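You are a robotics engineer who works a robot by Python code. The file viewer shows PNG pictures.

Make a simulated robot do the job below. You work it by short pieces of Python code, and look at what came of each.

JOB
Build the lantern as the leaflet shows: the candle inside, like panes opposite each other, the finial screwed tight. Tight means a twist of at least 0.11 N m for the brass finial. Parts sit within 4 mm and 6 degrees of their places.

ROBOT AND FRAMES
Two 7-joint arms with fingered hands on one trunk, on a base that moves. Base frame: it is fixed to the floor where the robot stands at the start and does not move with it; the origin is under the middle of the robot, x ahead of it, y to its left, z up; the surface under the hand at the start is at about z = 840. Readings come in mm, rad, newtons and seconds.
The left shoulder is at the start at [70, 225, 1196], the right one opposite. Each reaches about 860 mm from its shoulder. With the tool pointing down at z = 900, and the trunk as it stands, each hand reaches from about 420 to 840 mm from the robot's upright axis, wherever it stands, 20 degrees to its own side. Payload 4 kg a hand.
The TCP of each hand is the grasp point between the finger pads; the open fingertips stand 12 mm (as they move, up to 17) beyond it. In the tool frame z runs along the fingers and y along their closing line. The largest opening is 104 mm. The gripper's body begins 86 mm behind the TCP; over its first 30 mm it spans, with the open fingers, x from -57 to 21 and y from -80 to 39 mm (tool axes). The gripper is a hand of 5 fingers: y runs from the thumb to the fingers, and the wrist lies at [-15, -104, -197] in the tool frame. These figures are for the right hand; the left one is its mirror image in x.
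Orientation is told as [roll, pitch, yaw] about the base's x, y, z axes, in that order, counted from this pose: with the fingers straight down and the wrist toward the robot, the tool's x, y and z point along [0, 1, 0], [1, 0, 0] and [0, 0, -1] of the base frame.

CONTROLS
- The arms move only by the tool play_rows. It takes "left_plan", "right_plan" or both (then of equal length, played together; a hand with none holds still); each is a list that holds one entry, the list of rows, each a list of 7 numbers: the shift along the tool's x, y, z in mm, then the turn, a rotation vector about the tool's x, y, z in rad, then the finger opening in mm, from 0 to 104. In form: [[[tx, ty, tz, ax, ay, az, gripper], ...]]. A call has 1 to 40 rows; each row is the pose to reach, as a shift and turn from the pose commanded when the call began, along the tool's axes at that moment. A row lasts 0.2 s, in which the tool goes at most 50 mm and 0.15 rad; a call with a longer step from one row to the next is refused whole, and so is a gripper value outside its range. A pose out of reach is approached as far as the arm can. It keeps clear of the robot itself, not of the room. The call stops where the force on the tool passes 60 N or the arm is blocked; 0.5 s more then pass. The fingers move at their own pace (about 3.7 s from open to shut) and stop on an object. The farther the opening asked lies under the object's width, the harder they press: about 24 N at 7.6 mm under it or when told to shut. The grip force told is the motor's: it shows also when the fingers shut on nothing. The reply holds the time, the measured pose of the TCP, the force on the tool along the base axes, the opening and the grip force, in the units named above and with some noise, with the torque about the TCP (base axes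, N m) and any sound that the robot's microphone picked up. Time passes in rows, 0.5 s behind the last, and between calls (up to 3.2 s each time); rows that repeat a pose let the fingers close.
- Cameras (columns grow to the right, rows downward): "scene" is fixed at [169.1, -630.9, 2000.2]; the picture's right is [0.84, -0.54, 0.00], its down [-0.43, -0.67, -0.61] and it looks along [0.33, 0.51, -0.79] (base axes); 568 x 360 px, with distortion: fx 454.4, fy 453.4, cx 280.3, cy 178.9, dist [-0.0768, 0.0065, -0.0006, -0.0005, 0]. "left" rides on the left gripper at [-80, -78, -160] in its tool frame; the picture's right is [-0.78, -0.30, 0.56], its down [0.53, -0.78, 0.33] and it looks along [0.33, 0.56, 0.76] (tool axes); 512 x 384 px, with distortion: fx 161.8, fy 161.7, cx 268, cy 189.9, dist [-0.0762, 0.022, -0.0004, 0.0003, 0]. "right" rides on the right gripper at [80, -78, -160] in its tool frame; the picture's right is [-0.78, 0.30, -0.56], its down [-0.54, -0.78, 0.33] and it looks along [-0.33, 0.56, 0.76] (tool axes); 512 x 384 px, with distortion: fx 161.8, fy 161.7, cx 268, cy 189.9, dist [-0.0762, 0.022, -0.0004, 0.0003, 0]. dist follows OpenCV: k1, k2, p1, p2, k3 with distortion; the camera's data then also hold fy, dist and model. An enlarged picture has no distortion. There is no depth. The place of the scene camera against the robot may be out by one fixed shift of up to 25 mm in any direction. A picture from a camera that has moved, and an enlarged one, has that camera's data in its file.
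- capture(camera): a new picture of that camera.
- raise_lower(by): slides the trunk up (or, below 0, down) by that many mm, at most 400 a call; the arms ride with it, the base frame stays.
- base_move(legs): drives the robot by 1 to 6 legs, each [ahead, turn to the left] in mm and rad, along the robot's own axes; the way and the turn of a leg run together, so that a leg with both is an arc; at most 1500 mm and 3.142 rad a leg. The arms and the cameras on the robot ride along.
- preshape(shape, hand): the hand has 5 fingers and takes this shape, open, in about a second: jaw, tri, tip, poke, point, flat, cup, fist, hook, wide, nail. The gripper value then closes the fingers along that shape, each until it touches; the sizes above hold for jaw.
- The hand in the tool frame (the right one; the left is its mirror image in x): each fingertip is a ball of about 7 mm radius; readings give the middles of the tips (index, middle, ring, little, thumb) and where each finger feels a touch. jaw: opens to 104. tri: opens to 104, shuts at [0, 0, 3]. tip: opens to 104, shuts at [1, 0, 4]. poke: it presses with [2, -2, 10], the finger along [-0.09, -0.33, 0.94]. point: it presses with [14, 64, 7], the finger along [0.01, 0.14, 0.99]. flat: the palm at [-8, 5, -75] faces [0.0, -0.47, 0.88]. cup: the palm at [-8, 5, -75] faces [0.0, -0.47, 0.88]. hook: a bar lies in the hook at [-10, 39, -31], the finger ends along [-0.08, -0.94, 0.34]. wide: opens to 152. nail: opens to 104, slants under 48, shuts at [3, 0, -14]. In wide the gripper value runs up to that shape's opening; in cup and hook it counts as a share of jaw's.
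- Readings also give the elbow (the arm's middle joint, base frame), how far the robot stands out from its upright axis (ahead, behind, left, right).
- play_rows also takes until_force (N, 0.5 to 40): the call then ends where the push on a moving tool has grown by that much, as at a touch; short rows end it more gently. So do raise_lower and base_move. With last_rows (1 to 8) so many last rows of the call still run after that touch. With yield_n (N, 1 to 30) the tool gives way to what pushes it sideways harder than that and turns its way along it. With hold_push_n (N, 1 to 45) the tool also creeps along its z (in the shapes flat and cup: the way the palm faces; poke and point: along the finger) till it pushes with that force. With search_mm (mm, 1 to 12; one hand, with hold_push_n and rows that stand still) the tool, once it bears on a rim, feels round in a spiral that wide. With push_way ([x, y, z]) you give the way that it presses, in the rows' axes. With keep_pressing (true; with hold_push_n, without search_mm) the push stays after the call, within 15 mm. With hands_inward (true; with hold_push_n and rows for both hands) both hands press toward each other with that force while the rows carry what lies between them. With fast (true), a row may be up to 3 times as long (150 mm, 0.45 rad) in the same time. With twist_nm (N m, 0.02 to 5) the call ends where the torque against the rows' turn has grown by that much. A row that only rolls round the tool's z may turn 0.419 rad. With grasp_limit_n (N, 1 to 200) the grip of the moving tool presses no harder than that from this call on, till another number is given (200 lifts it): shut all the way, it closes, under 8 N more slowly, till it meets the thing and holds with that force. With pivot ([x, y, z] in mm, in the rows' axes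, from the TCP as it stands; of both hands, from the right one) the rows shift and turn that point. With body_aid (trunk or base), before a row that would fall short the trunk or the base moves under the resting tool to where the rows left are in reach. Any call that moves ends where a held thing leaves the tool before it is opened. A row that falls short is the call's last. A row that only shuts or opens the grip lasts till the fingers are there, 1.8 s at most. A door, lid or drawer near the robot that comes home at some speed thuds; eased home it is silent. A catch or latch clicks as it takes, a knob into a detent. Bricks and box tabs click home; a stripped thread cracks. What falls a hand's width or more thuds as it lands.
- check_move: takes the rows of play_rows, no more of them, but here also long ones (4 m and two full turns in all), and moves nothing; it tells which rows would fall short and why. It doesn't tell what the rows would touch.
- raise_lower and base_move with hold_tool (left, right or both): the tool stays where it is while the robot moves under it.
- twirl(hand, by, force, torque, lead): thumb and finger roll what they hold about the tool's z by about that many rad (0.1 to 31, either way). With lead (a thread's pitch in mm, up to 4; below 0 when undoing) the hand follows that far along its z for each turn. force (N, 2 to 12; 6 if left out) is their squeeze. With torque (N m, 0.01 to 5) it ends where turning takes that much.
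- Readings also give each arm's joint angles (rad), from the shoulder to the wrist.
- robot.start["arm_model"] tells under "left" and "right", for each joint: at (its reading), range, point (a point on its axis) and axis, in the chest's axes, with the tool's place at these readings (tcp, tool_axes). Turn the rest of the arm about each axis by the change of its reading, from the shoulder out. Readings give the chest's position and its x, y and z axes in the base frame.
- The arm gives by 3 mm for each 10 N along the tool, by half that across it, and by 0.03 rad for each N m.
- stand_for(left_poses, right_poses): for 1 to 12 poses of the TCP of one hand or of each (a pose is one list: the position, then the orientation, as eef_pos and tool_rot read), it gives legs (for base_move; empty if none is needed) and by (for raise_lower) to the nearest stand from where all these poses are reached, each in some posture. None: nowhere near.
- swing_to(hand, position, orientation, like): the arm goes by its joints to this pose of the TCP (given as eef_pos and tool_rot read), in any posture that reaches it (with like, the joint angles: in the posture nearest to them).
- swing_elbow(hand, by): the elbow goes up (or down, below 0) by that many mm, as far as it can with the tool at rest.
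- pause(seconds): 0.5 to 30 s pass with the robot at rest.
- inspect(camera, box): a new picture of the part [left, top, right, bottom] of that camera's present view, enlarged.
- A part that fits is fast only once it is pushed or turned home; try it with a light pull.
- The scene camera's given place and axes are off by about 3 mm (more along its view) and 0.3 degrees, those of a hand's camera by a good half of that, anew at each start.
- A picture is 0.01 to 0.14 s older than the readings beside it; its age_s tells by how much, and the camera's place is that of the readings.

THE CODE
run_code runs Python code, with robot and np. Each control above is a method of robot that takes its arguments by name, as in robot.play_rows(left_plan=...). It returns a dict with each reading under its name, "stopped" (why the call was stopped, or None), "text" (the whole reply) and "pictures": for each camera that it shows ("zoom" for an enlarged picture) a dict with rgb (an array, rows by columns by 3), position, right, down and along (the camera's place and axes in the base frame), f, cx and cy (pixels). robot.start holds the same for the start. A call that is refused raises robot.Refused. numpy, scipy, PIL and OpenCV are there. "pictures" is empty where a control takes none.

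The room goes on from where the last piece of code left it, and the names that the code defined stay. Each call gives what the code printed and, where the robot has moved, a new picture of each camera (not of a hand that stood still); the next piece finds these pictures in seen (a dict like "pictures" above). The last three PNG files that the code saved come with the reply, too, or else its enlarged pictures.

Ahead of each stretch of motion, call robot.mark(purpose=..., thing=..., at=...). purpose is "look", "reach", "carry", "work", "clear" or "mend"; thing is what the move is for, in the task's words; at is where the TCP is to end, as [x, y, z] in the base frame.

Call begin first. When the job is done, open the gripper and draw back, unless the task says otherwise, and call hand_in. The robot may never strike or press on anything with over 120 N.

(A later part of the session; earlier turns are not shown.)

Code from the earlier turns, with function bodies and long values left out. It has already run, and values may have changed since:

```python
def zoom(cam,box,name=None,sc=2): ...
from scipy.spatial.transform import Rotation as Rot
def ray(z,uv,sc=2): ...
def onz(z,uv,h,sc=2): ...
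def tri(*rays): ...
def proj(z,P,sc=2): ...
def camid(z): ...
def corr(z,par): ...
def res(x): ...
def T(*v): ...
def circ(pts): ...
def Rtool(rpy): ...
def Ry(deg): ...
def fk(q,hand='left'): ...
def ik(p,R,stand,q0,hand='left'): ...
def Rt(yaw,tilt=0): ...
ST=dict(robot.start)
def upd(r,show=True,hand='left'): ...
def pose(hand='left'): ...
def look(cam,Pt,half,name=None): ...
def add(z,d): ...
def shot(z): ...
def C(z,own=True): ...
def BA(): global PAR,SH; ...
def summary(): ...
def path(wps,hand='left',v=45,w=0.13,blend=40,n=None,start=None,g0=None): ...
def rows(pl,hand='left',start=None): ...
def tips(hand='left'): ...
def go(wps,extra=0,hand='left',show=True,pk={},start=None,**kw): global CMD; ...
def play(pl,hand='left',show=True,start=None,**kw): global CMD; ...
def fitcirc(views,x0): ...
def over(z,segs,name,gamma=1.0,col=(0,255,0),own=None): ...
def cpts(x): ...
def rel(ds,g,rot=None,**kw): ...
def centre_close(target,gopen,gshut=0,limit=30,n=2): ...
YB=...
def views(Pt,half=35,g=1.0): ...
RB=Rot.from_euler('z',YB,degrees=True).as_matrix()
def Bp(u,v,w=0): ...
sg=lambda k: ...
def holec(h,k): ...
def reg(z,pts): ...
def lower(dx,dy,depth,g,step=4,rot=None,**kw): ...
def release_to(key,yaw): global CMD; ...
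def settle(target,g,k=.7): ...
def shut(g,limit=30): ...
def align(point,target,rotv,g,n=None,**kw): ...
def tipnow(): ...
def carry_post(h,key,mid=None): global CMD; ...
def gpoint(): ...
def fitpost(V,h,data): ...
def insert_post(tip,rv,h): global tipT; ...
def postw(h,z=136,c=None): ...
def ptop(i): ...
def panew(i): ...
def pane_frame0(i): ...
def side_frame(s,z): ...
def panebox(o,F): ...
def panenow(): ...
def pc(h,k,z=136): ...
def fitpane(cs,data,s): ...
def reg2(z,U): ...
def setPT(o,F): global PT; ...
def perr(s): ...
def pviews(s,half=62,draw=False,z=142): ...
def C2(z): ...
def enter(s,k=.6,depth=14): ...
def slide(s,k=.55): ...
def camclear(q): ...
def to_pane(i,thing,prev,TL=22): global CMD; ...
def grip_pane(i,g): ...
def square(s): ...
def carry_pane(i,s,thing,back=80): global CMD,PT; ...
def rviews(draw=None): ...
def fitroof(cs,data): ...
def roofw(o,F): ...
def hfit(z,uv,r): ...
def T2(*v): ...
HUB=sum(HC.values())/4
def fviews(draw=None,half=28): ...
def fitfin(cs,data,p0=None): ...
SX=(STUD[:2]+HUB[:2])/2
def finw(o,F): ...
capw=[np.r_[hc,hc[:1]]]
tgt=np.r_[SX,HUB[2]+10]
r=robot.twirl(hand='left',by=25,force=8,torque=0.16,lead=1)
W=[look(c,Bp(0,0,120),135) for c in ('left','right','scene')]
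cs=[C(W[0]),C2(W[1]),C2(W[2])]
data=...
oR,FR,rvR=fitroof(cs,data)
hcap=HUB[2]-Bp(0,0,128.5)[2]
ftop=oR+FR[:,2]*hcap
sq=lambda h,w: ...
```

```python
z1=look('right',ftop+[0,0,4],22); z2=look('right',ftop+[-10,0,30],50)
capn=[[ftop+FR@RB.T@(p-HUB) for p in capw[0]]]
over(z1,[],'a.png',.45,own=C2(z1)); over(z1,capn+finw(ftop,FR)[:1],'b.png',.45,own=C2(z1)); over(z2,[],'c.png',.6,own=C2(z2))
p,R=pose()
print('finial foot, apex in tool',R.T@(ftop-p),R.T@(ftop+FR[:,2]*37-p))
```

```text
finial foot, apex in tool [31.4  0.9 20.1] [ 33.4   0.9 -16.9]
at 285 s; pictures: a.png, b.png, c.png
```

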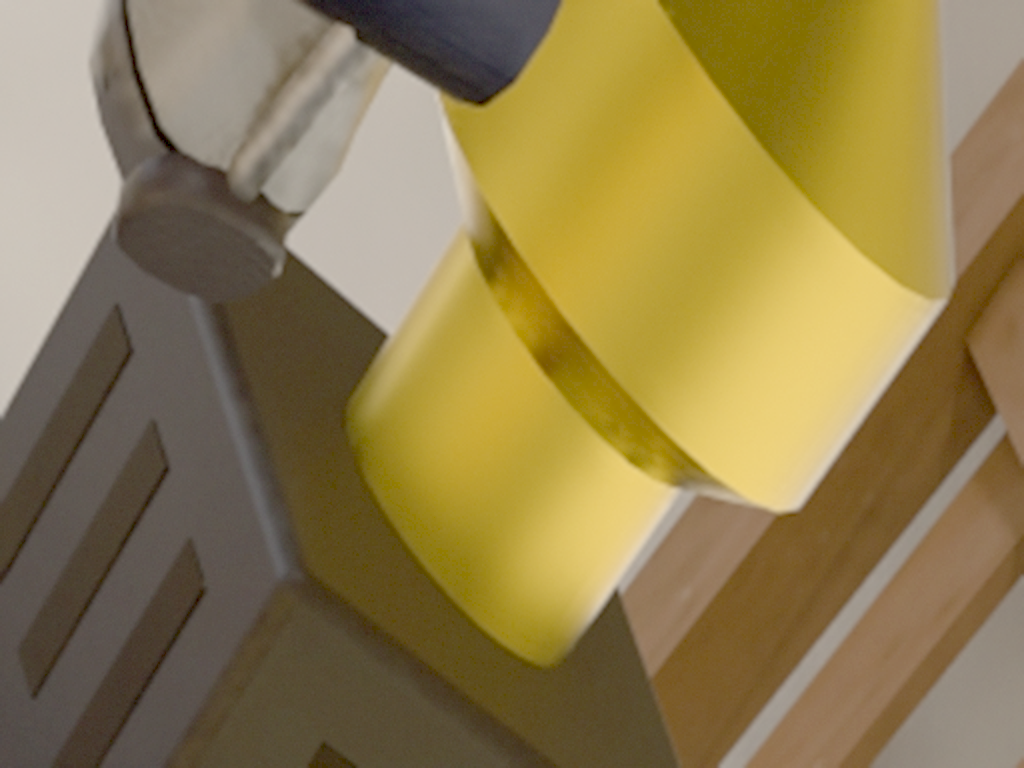

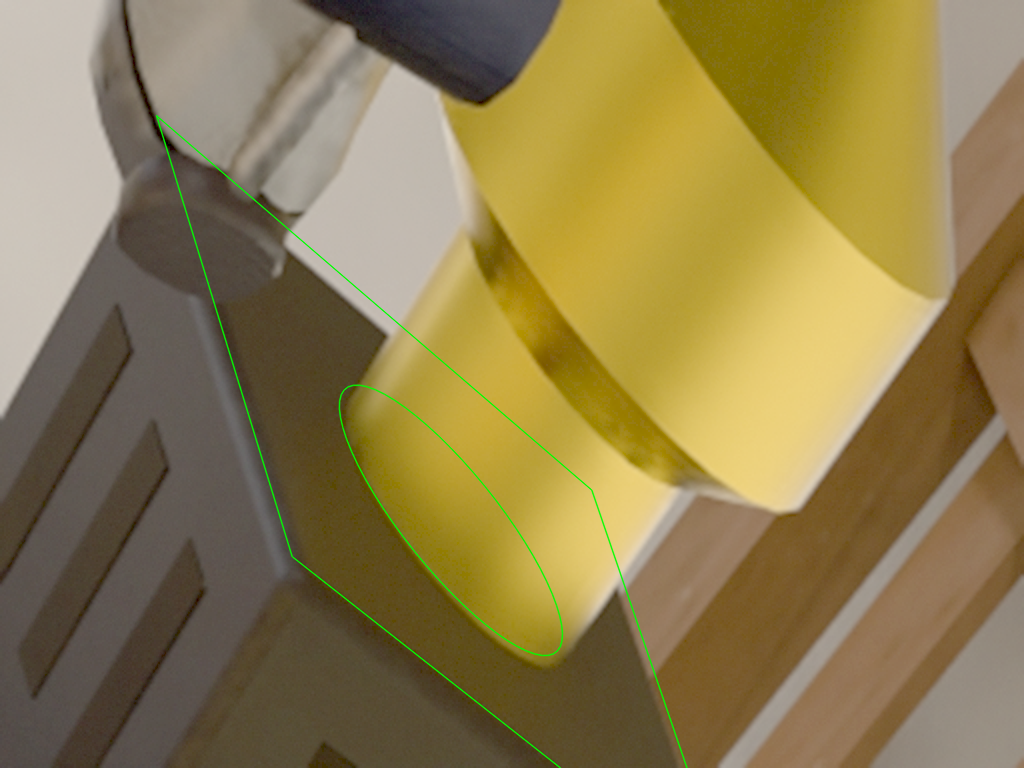

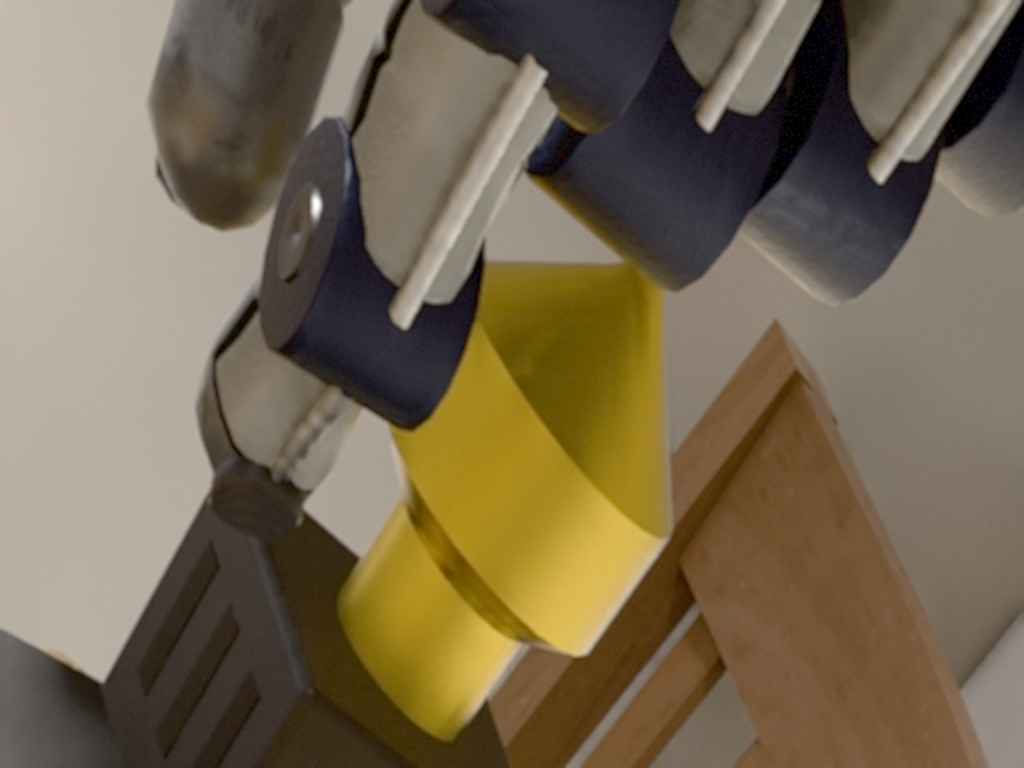

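```python
Rlev=Rt(YB-90)
Rg=Rot.from_rotvec(rvR).as_matrix()@Rlev
pg=ftop+FR[:,2]*24.0
robot.mark(purpose='mend',thing='roof with finial',at=[float(x) for x in pg])
p,R=CMD=pose()
go([(p+[-1,0,34],R,40,2),(pg+FR[:,2]*37,Rg,44,2)],pk=dict(blend=14))
upd(robot.preshape(shape='tri',hand='left')); print(ST['left_fingertips'])
CMD=pose()
go([(pg+FR[:,2]*2,Rg,42,7)],until_force=3)
print(ST['left_fingertips'])
W=[look(c,ftop+[0,0,18],45) for c in ('left','right','scene')]
for z,n in zip(W,'abc'): over(z,capn+finw(ftop,FR),n+'.png',.65,own=C2(z))
```

```text
t 287.2 stop None | pos [518.4, -134.7, 1122.9] rot [ -2.9   0.4 -68.6] F [-0.3, 0.1, 0.2] M [0.05, -0.02, 0.01] gap 44.3 grip 0.1
    left joints allow a turn about the tool's z of: [1.745, -2.793]
    err [ 0.9  1.2 -1.2] [ 0.1 -0.2 -0.2]
t 288.1 stop None | pos [518.5, -134.5, 1123.0] rot [ -2.9   0.2 -68.4] F [0.0, 0.6, -0.6] M [0.04, -0.01, 0.01] gap 102.1 grip 0.0
[[-7.6, 59.3, 2.5], [10.4, 54.2, 5.1], [25.5, -7.3, -54.5], [35.5, -8.8, -62.0], [0.6, -59.0, 1.3]]
t 290.2 stop None | pos [513.1, -137.3, 1090.7] rot [ -3.7   0.5 -68.5] F [1.0, 0.5, -0.1] M [-0.03, -0.01, -0.01] gap 41.4 grip 0.0
    left joints allow a turn about the tool's z of: [1.92, -2.967]
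    err [-2.6 -0.9  1.6] [-0.1  0.6 -0.2]
[[-8.3, 27.9, 4.3], [8.8, 28.4, 3.8], [25.5, -7.3, -54.5], [35.5, -8.8, -62.0], [0.7, -28.9, 3.4]]
at 290 s; pictures: scene, left, a.png, b.png, c.png
```

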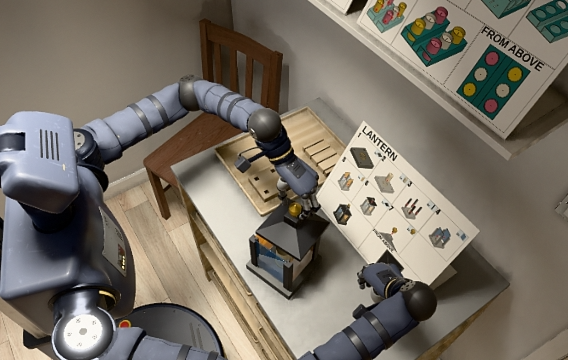

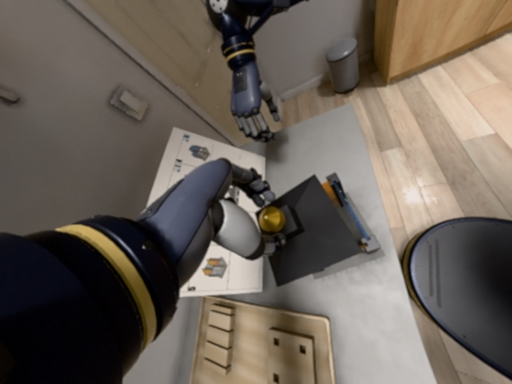

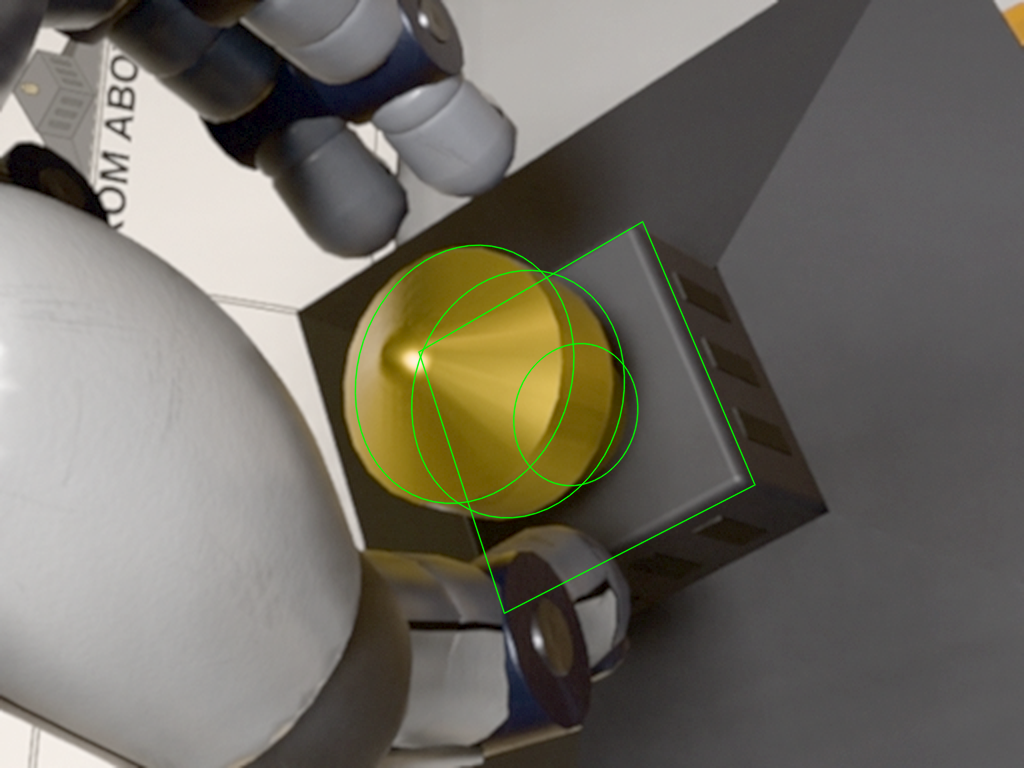

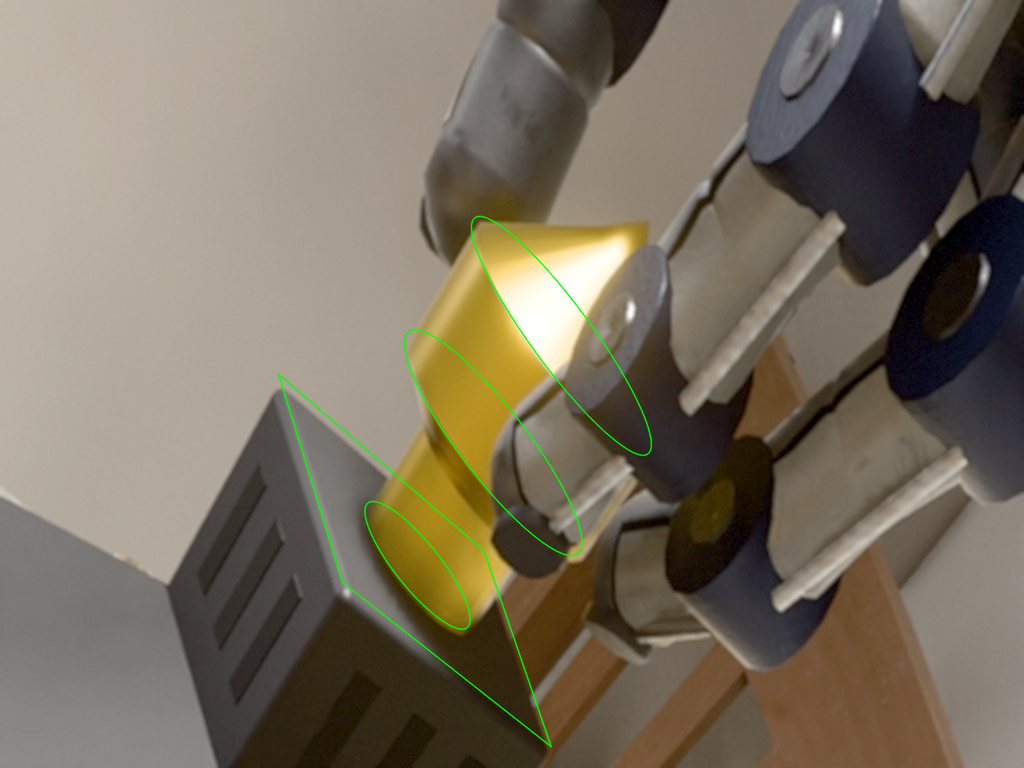

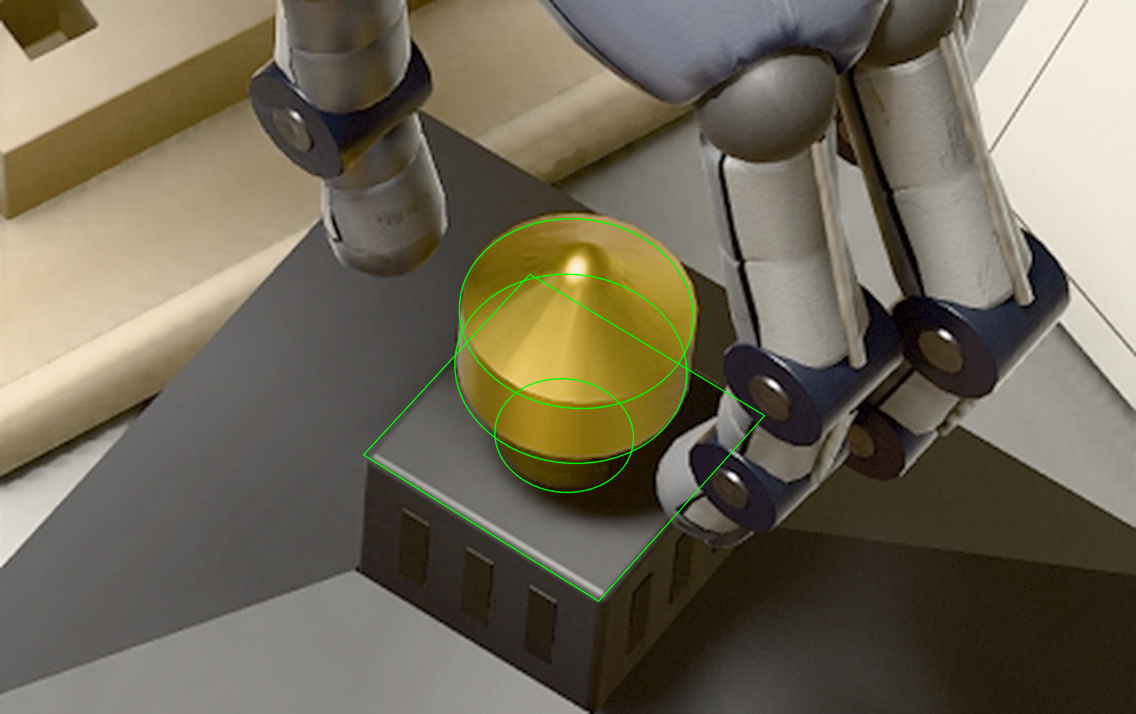

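```python
fh=ftop+[.7,.3,0]+FR[:,2]*21
p,R=pose()
tg=fh-R@[.4,.3,3.8]; print(tg,tg-p)
centre_close(tg,38,18,limit=12,n=2)
p,R=pose(); print(R.T@(fh-p))
W=[look(c,ftop+[0,0,18],45) for c in ('left','right','scene')]
for z,n in zip(W,'abc'): over(z,capn+finw(ftop,FR),n+'.png',.65,own=C2(z))
```

```text
[ 515.9 -136.  1088. ] [ 2.8  1.3 -2.7]
t 292.2 stop None | pos [517.7, -135.7, 1086.9] rot [ -3.7   0.5 -68.5] F [0.9, 0.3, -0.1] M [-0.03, 0.0, 0.03] gap 21.5 grip 11.7
    left_mean force: [0.23, 0.18, 0.25]
    left_touch: [[-7.4, 14.3, 3.8], [5.8, 13.3, 4.3], -, -, [0.1, -14.6, 2.8]]
    right_mean force: [0.05, -0.1, -0.09]
    left joints allow a turn about the tool's z of: [1.92, -2.967]
    err [-0.8 -0.7  0.5] [-0.1  0.6 -0.2]
[[-8.8, 18.4, 4.3], [8.6, 17.7, 3.9], [24.7, -7.4, -61.5], [36.1, -6.3, -66.6], [-1.5, -20.4, 3.4]]
[-1.4 -0.1  2.9]
at 292 s; pictures: scene, left, a.png, b.png, c.png
```

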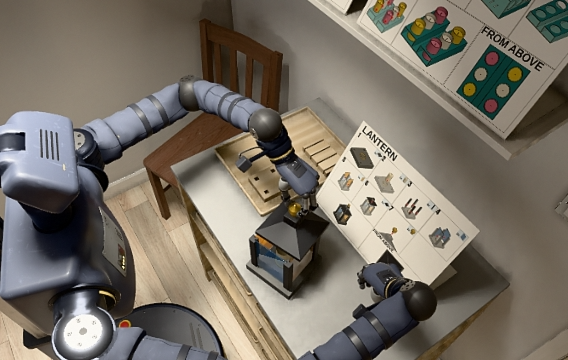

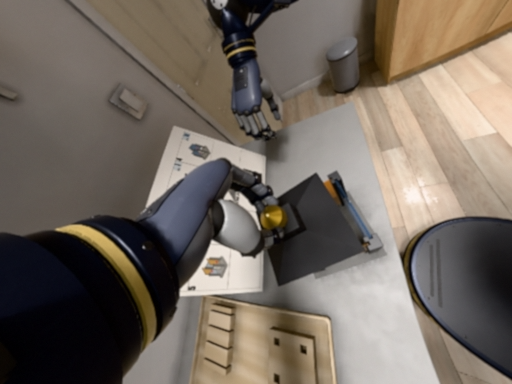

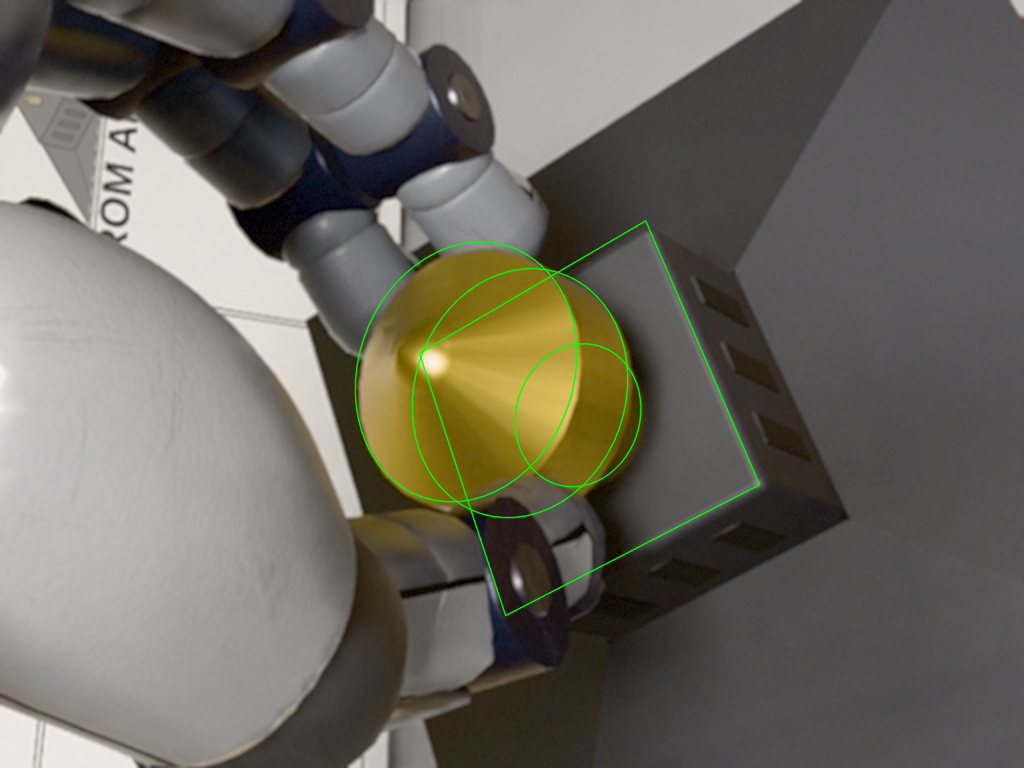

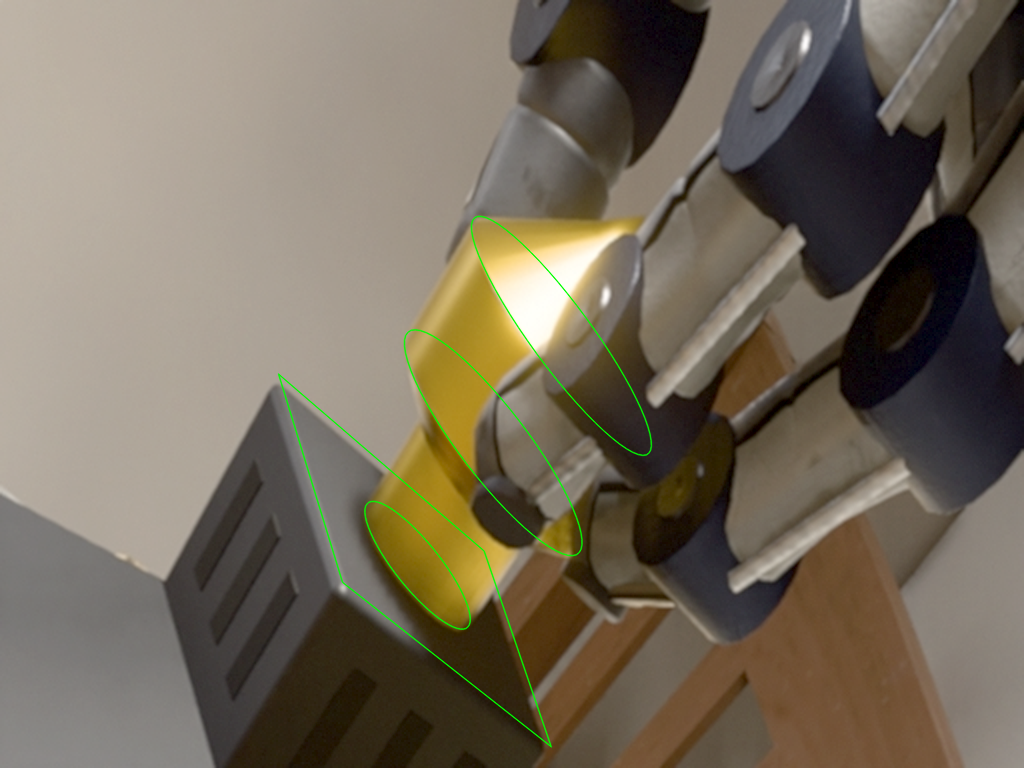

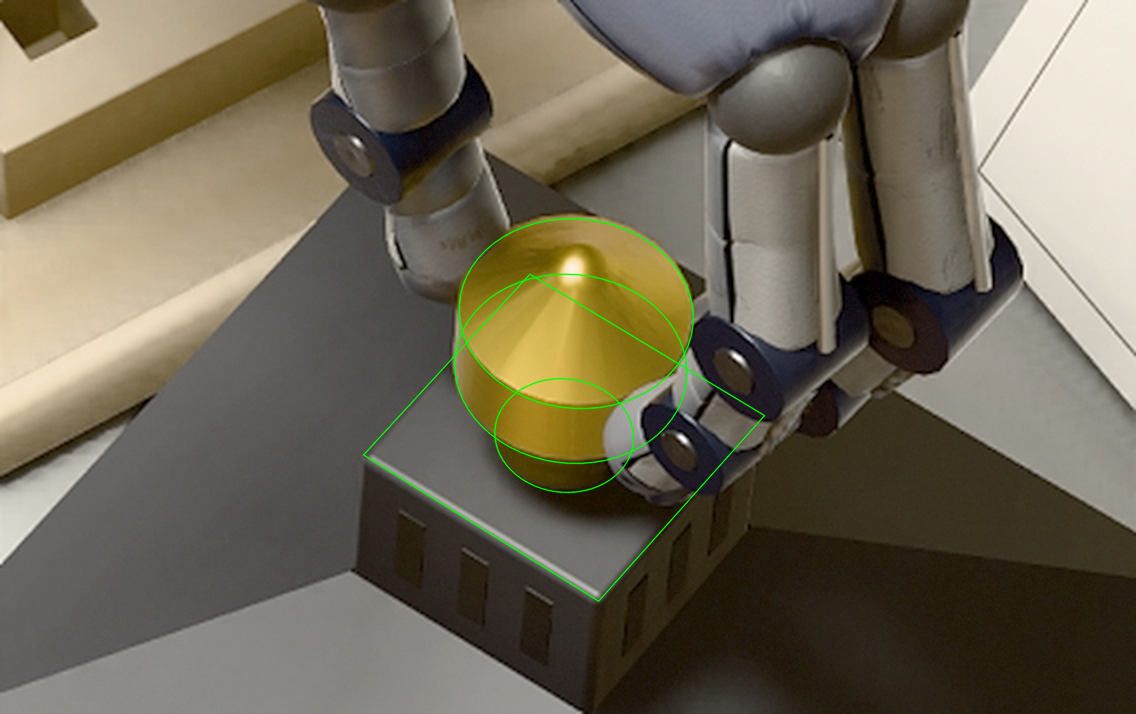

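```python
setPT(oR,FR)
def hand_for(o,F):
    R=F@PT[1].T; return o-R@PT[0],R
pe,Re=hand_for(Bp(0,0,141),RB)
robot.mark(purpose='mend',thing='roof with finial',at=[float(x) for x in pe-[0,0,12.5]])
CMD=pose()
go([(*hand_for(oR+[0,0,8],FR),18,2),(*hand_for(Bp(29,-2,148),RB),18,3),(*hand_for(Bp(1,0,148),RB),18,3),(pe,Re,18,2)],pk=dict(blend=5),until_force=7)
print(RB.T@(panenow()[0]-Bp(0,0,136)))
V=rviews(roofw(*panenow())+[sq(64,136)])
```

```text
t 295.2 stop None | pos [483.0, -144.8, 1094.9] rot [ -0.1  -0.1 -71.6] F [-0.8, 0.0, -2.9] M [-0.03, 0.0, 0.0] gap 23.0 grip 12.1
    left_touch: [[-6.7, 14.4, 4.1], [6.2, 13.2, 4.2], -, -, [-0.1, -14.7, 3.1]]
    left joints allow a turn about the tool's z of: [2.793, -3.142]
    err [-0.5 -0.7 -1.6] [-0.1 -0.5  0.1]
[ 0.  -1.   3.3]
at 295 s; pictures: scene, left, a.png, b.png, c.png
```

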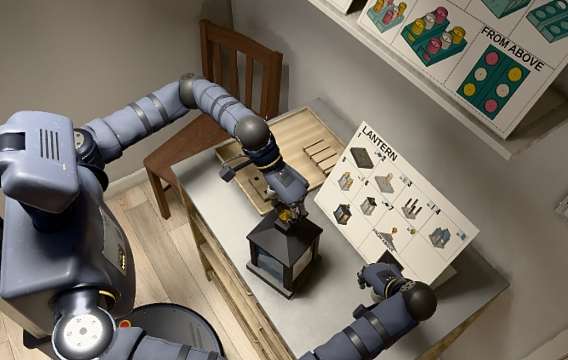

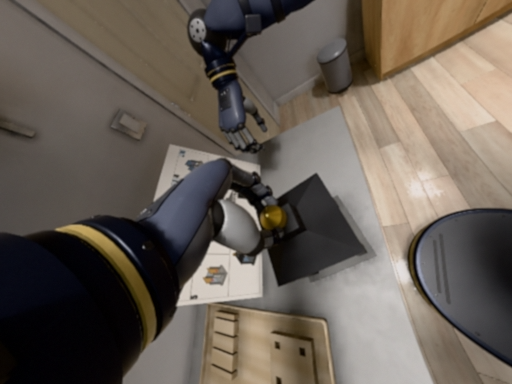

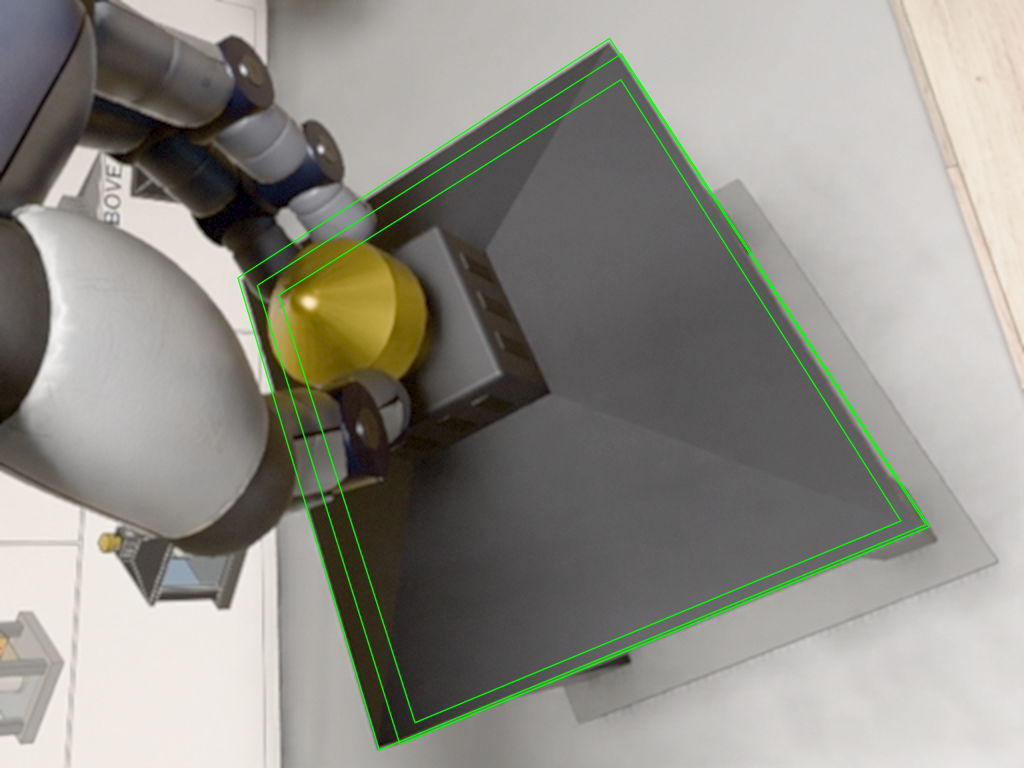

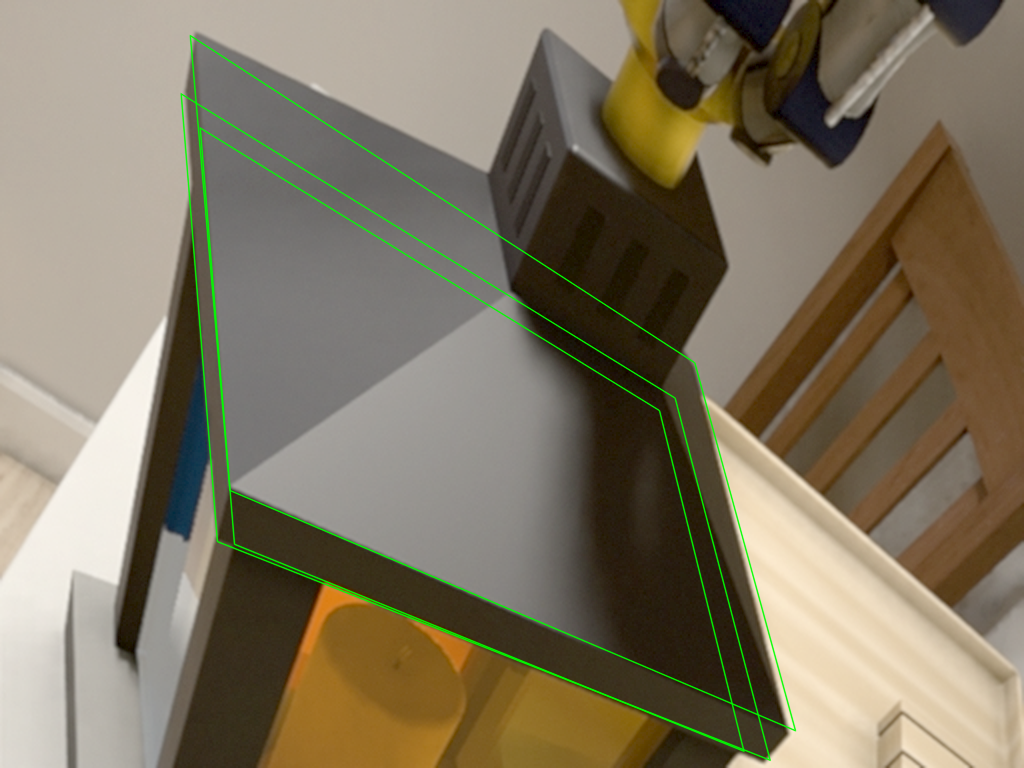

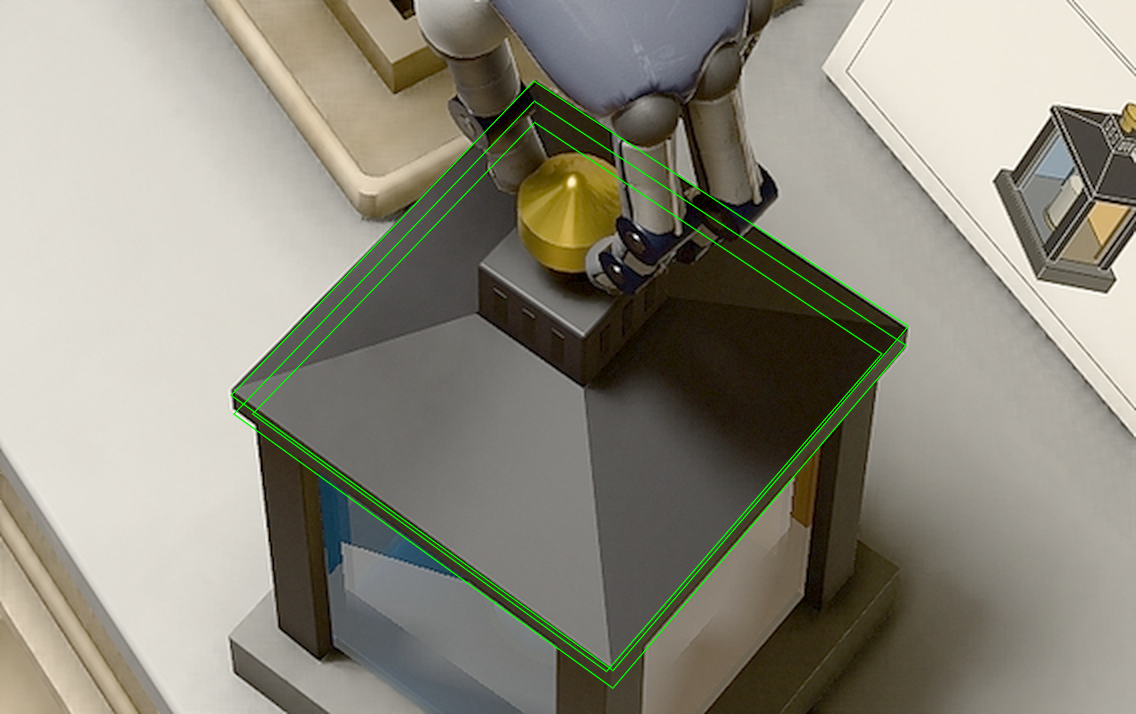

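```python
cs=[C(V[0]),C2(V[1]),C2(V[2])]
data=[{'t--':(609,43),'t-+':(923,523),'t++':(380,746)},
 {'t-+':(196,34),'t--':(231,488),'b--':(220,538),'t+-':(789,732),'b+-':(765,758)},
 {'t-+':(233,389),'b-+':(235,408),'t--':(611,667),'b--':(611,685),'t+-':(906,327),'b+-':(904,345)}]
o,F,rv=fitroof(cs,data); setPT(o,F)
e=Bp(0,0,136)-o; print(e)
if np.linalg.norm(e[:2])<1.6 and np.degrees(np.linalg.norm(rv))<1.3:
    r=lower(.6*e[0],.6*e[1],15,18,step=2.5,until_force=5)
    print(RB.T@(panenow()[0]-Bp(0,0,136)))
    V=rviews(roofw(Bp(0,0,128.5),RB))
```

```text
roof off [ 0.1 -0.7  3.7] rot [ 0.2 -0.  -0. ] dims [67.7 10. ] res [ 0.2 -1.3 -2.6  2.  -1.1  1.1 -1.  -0.5  1.   1.2 -0.4 -1.   0.9 -0.5  0.8  1.  -0.   2.5  0.1  1.3  0.1  0.3 -0.4 -1.1 -1.1  1.3 -1.7  1.4 -0.6  0.1]
[-0.3  0.6 -3.7]
t 297.1 stop stopped in row 6 (left hand): the force on the tool changed by as much as was asked; the commanded pose now lies on the row's line, as far along as the tool got | pos [481.8, -145.1, 1085.5] rot [ -0.1  -0.1 -71.6] F [0.2, 0.1, -0.8] M [-0.02, -0.01, 0.01] gap 23.7 grip 12.0
    left_touch: [[-6.9, 12.6, 4.2], [6.4, 12.1, 3.3], -, -, [-0.2, -15.4, 3.1]]
    left joints allow a turn about the tool's z of: [2.793, -3.142]
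    stopped in row 6 (left hand): the force on the tool changed by as much as was asked; the commanded pose now lies on the row's line, as far along as the tool got
[-1.1 -0.6 -5.7]
at 297 s; pictures: scene, left, a.png, b.png, c.png
```

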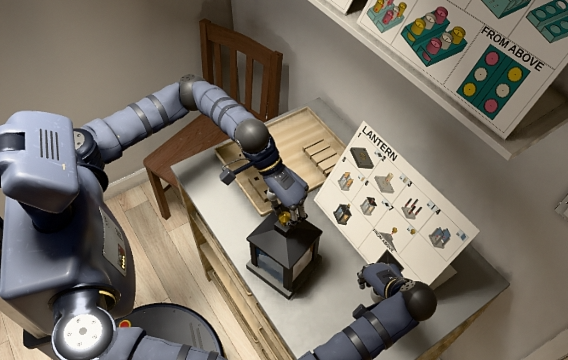

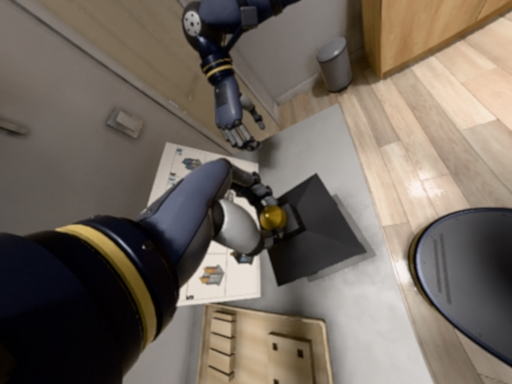

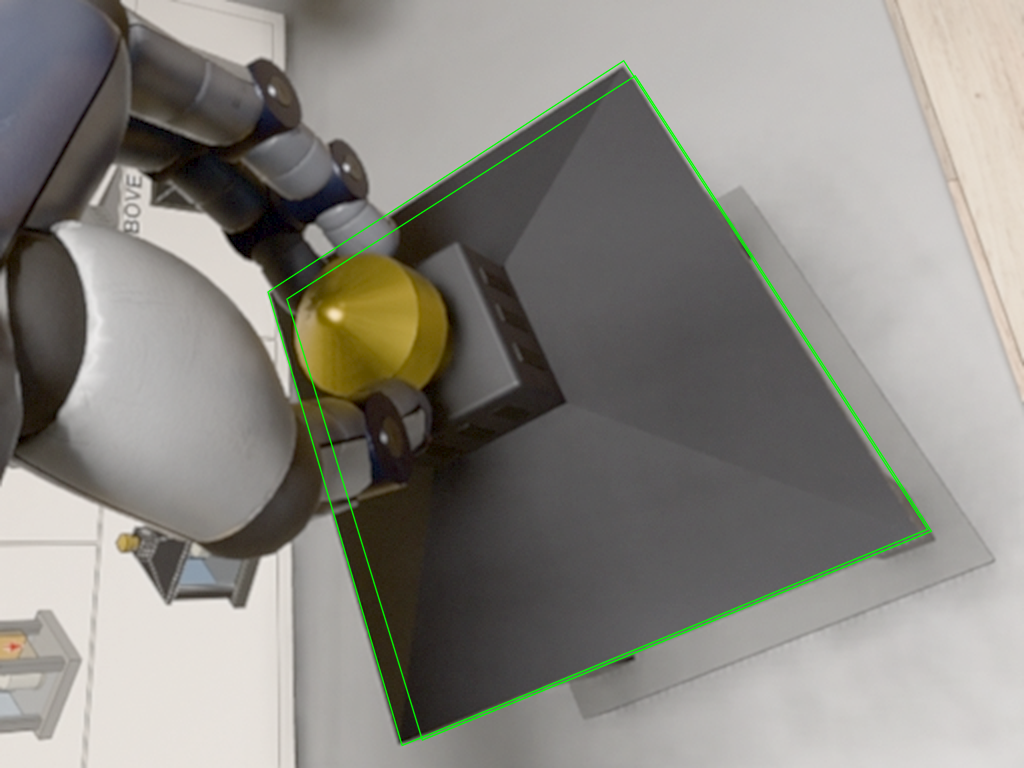

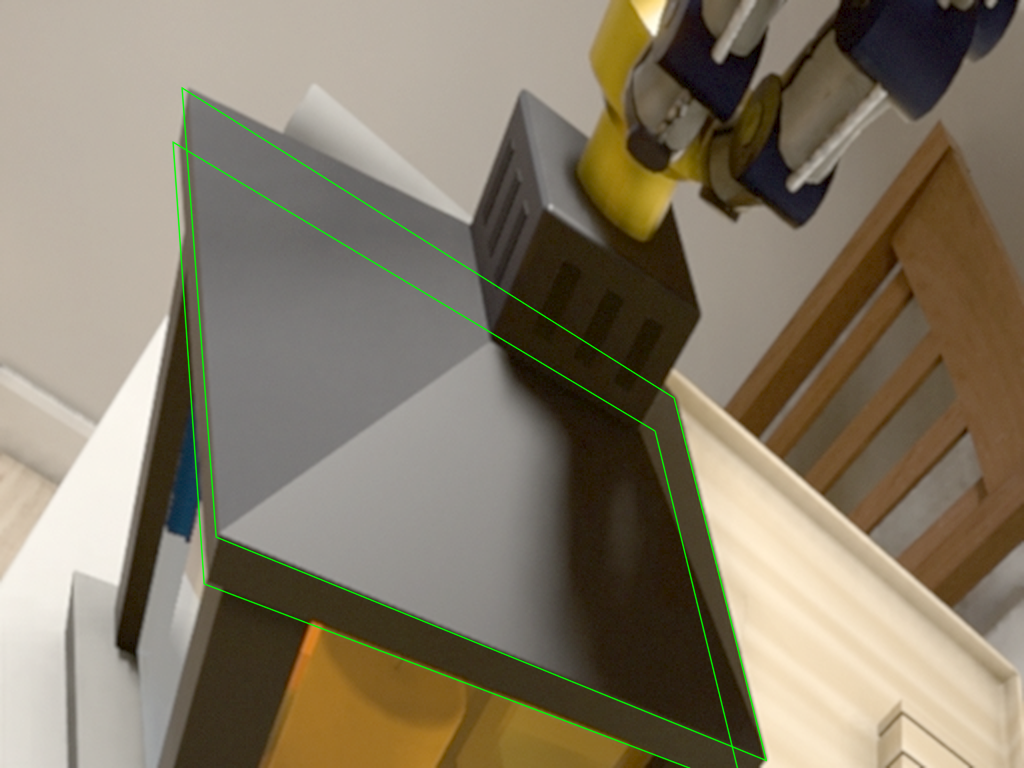

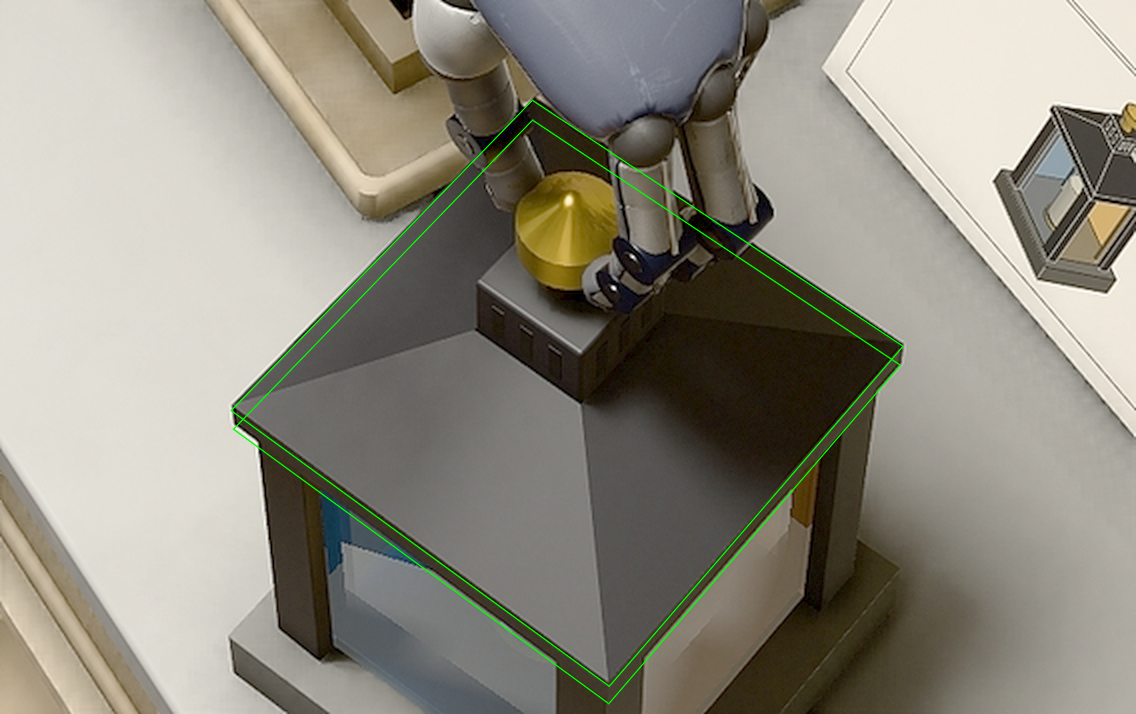

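```python
p,R=pose()
robot.mark(purpose='work',thing='finial',at=[float(p[0]),float(p[1]),float(p[2]-2)])
y0=ST['left_tool_rot'][2]
rws=[[0,0,0,0,0,0,18]]*2+[[0,0,0,0,0,.025*(i+1),18] for i in range(32)]
r=robot.play_rows(left_plan=[rws],hold_push_n=4,twist_nm=0.16,pivot=[-.4,-.6,0]); upd(r); CMD=pose()
print('turned',np.degrees(y0-ST['left_tool_rot'][2]),ST['left_fingertips'])
V=rviews(roofw(Bp(0,0,128.5),RB)+[sq(75,0)])
```

```text
t 301.7 stop stopped in row 13 (left hand): the torque grew by the amount asked; the commanded pose is now the measured one | pos [481.8, -145.0, 1085.6] rot [ -0.1  -0.3 -85.7] F [1.2, 0.1, -0.1] M [0.05, -0.03, 0.16] gap 22.2 grip 12.1
    left_touch: [[-7.0, 14.3, 3.6], [6.2, 11.7, 4.0], -, -, [-1.0, -14.2, 3.1]]
    left joints allow a turn about the tool's z of: [2.618, -3.316]
    stopped in row 13 (left hand): the torque grew by the amount asked; the commanded pose is now the measured one
turned 14.094761760218251 [[-7.8, 19.2, 4.2], [9.1, 14.8, 4.2], [24.8, -3.8, -64.9], [37.1, -6.6, -70.6], [0.2, -20.4, 2.4]]
at 302 s; pictures: scene, left, a.png, b.png, c.png
```

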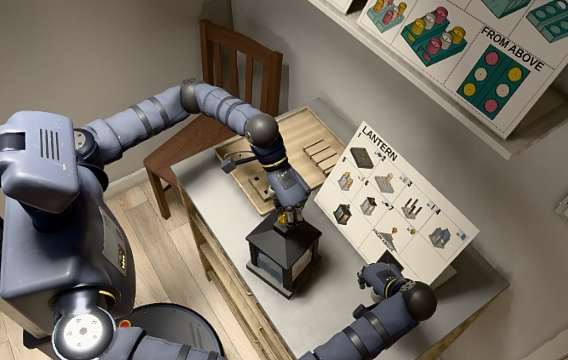

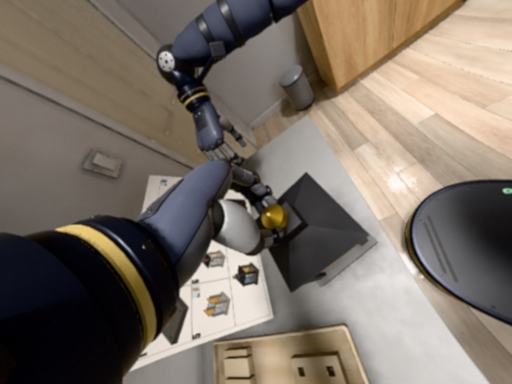

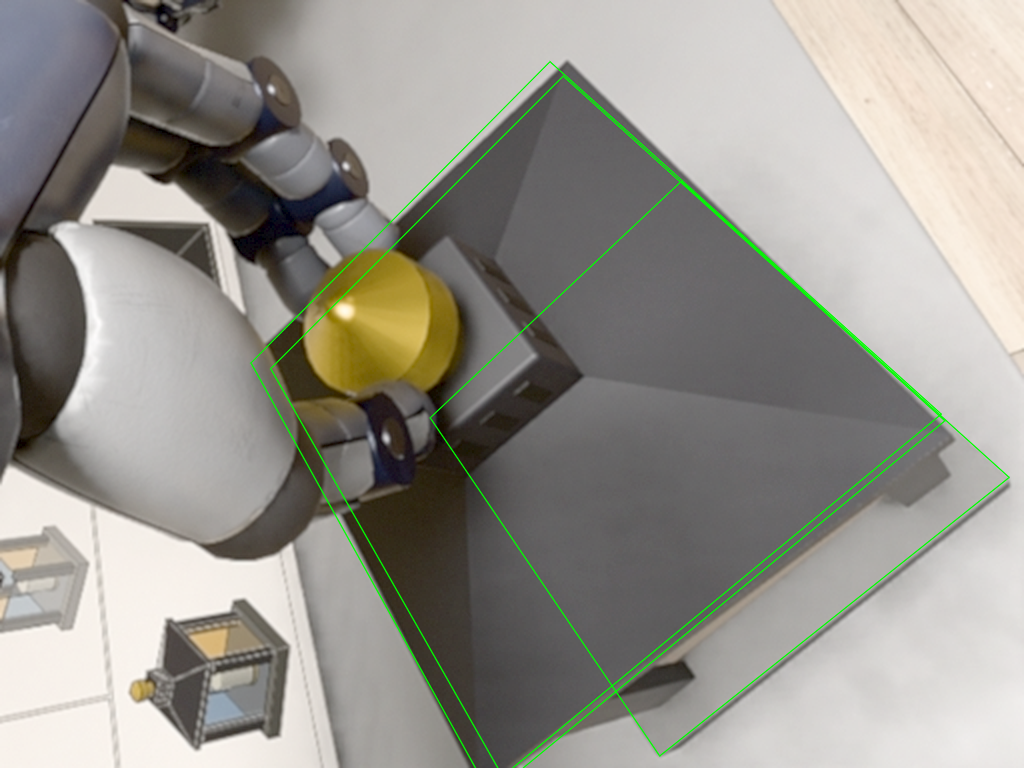

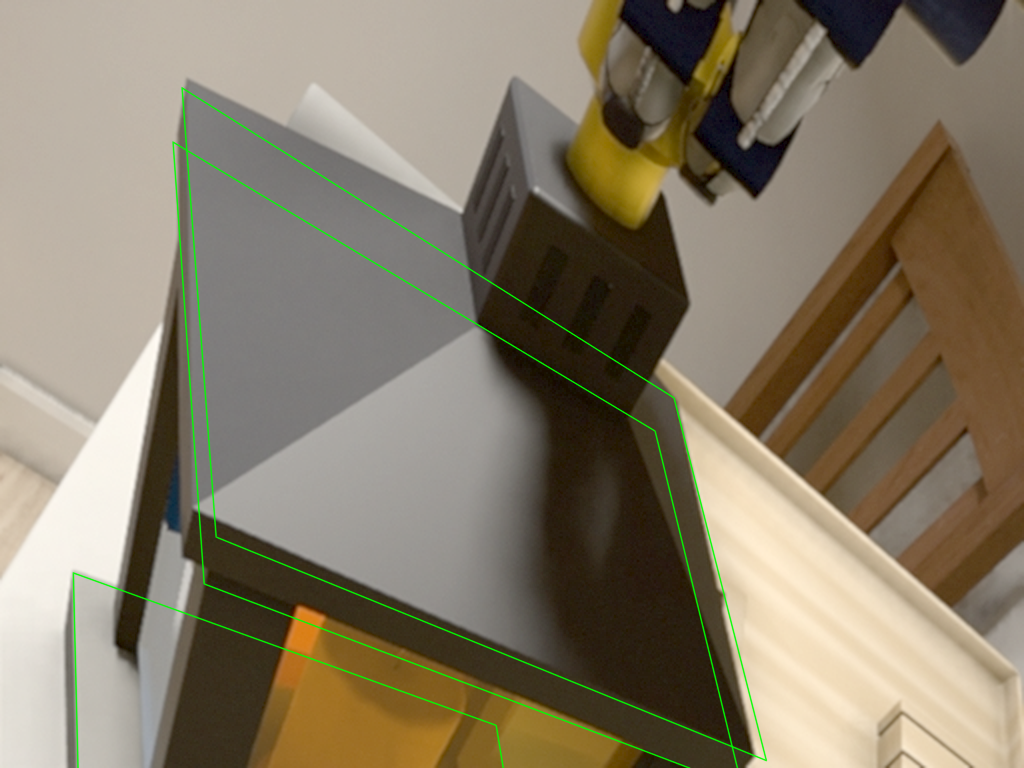

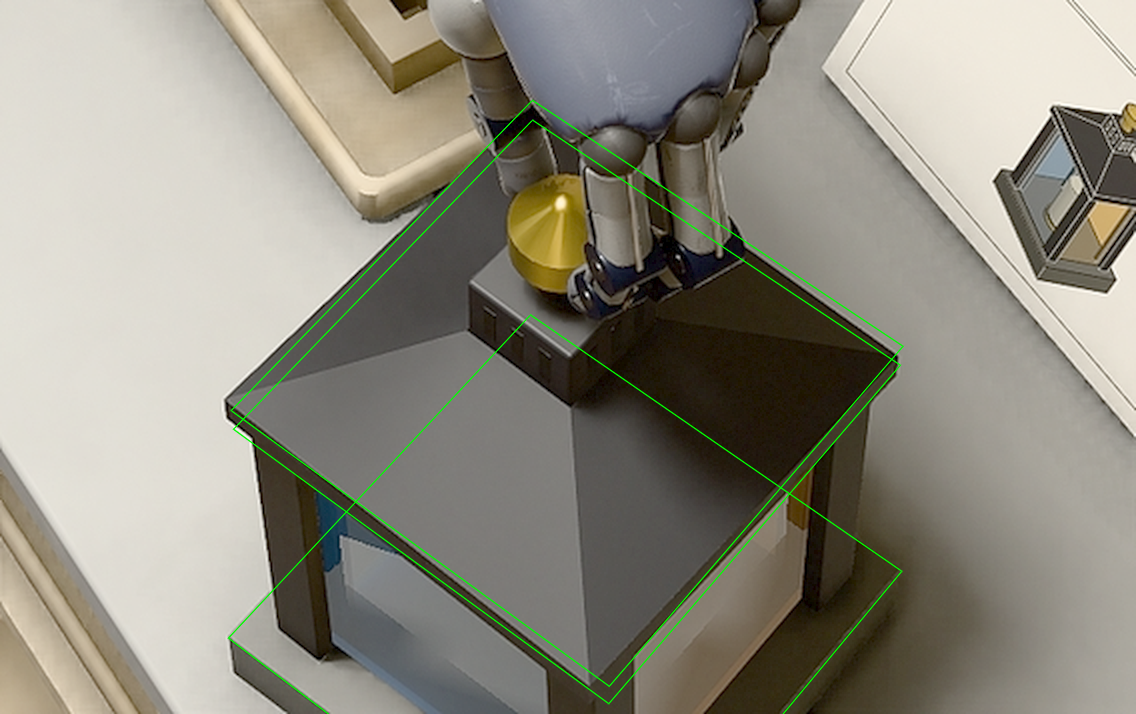

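```python
cs=[C(V[0]),C2(V[1]),C2(V[2])]
data=[{'t--':(567,61),'t-+':(952,436)},
 {'t-+':(188,79),'t--':(192,506),'b--':(183,555),'t+-':(756,756)},
 {'t-+':(225,401),'b-+':(227,419),'t--':(591,684),'b--':(591,701),'t+-':(899,356),'b+-':(897,374)}]
setPT(Bp(0,0,128.5),RB)
o,F,rv=fitroof(cs,data)
q=robot.capture(camera='scene'); print(q['text'][:900])
```

```text
roof off [-1.2  1.4 -6.9] rot [-0.4  0.1 -2.2] dims [68.2 10.4] res [-1.3 -2.7 -0.4 -2.7  0.   1.9  2.4  0.7  0.2 -0.4  1.4  0.8 -1.4 -2.3 -0.9 -1.7 -2.7  1.1 -2.9  1.5 -1.  -0.5 -1.4  0.3  0.4  0.8]
taken
at 302 s; pictures: none, as the robot has not moved
```

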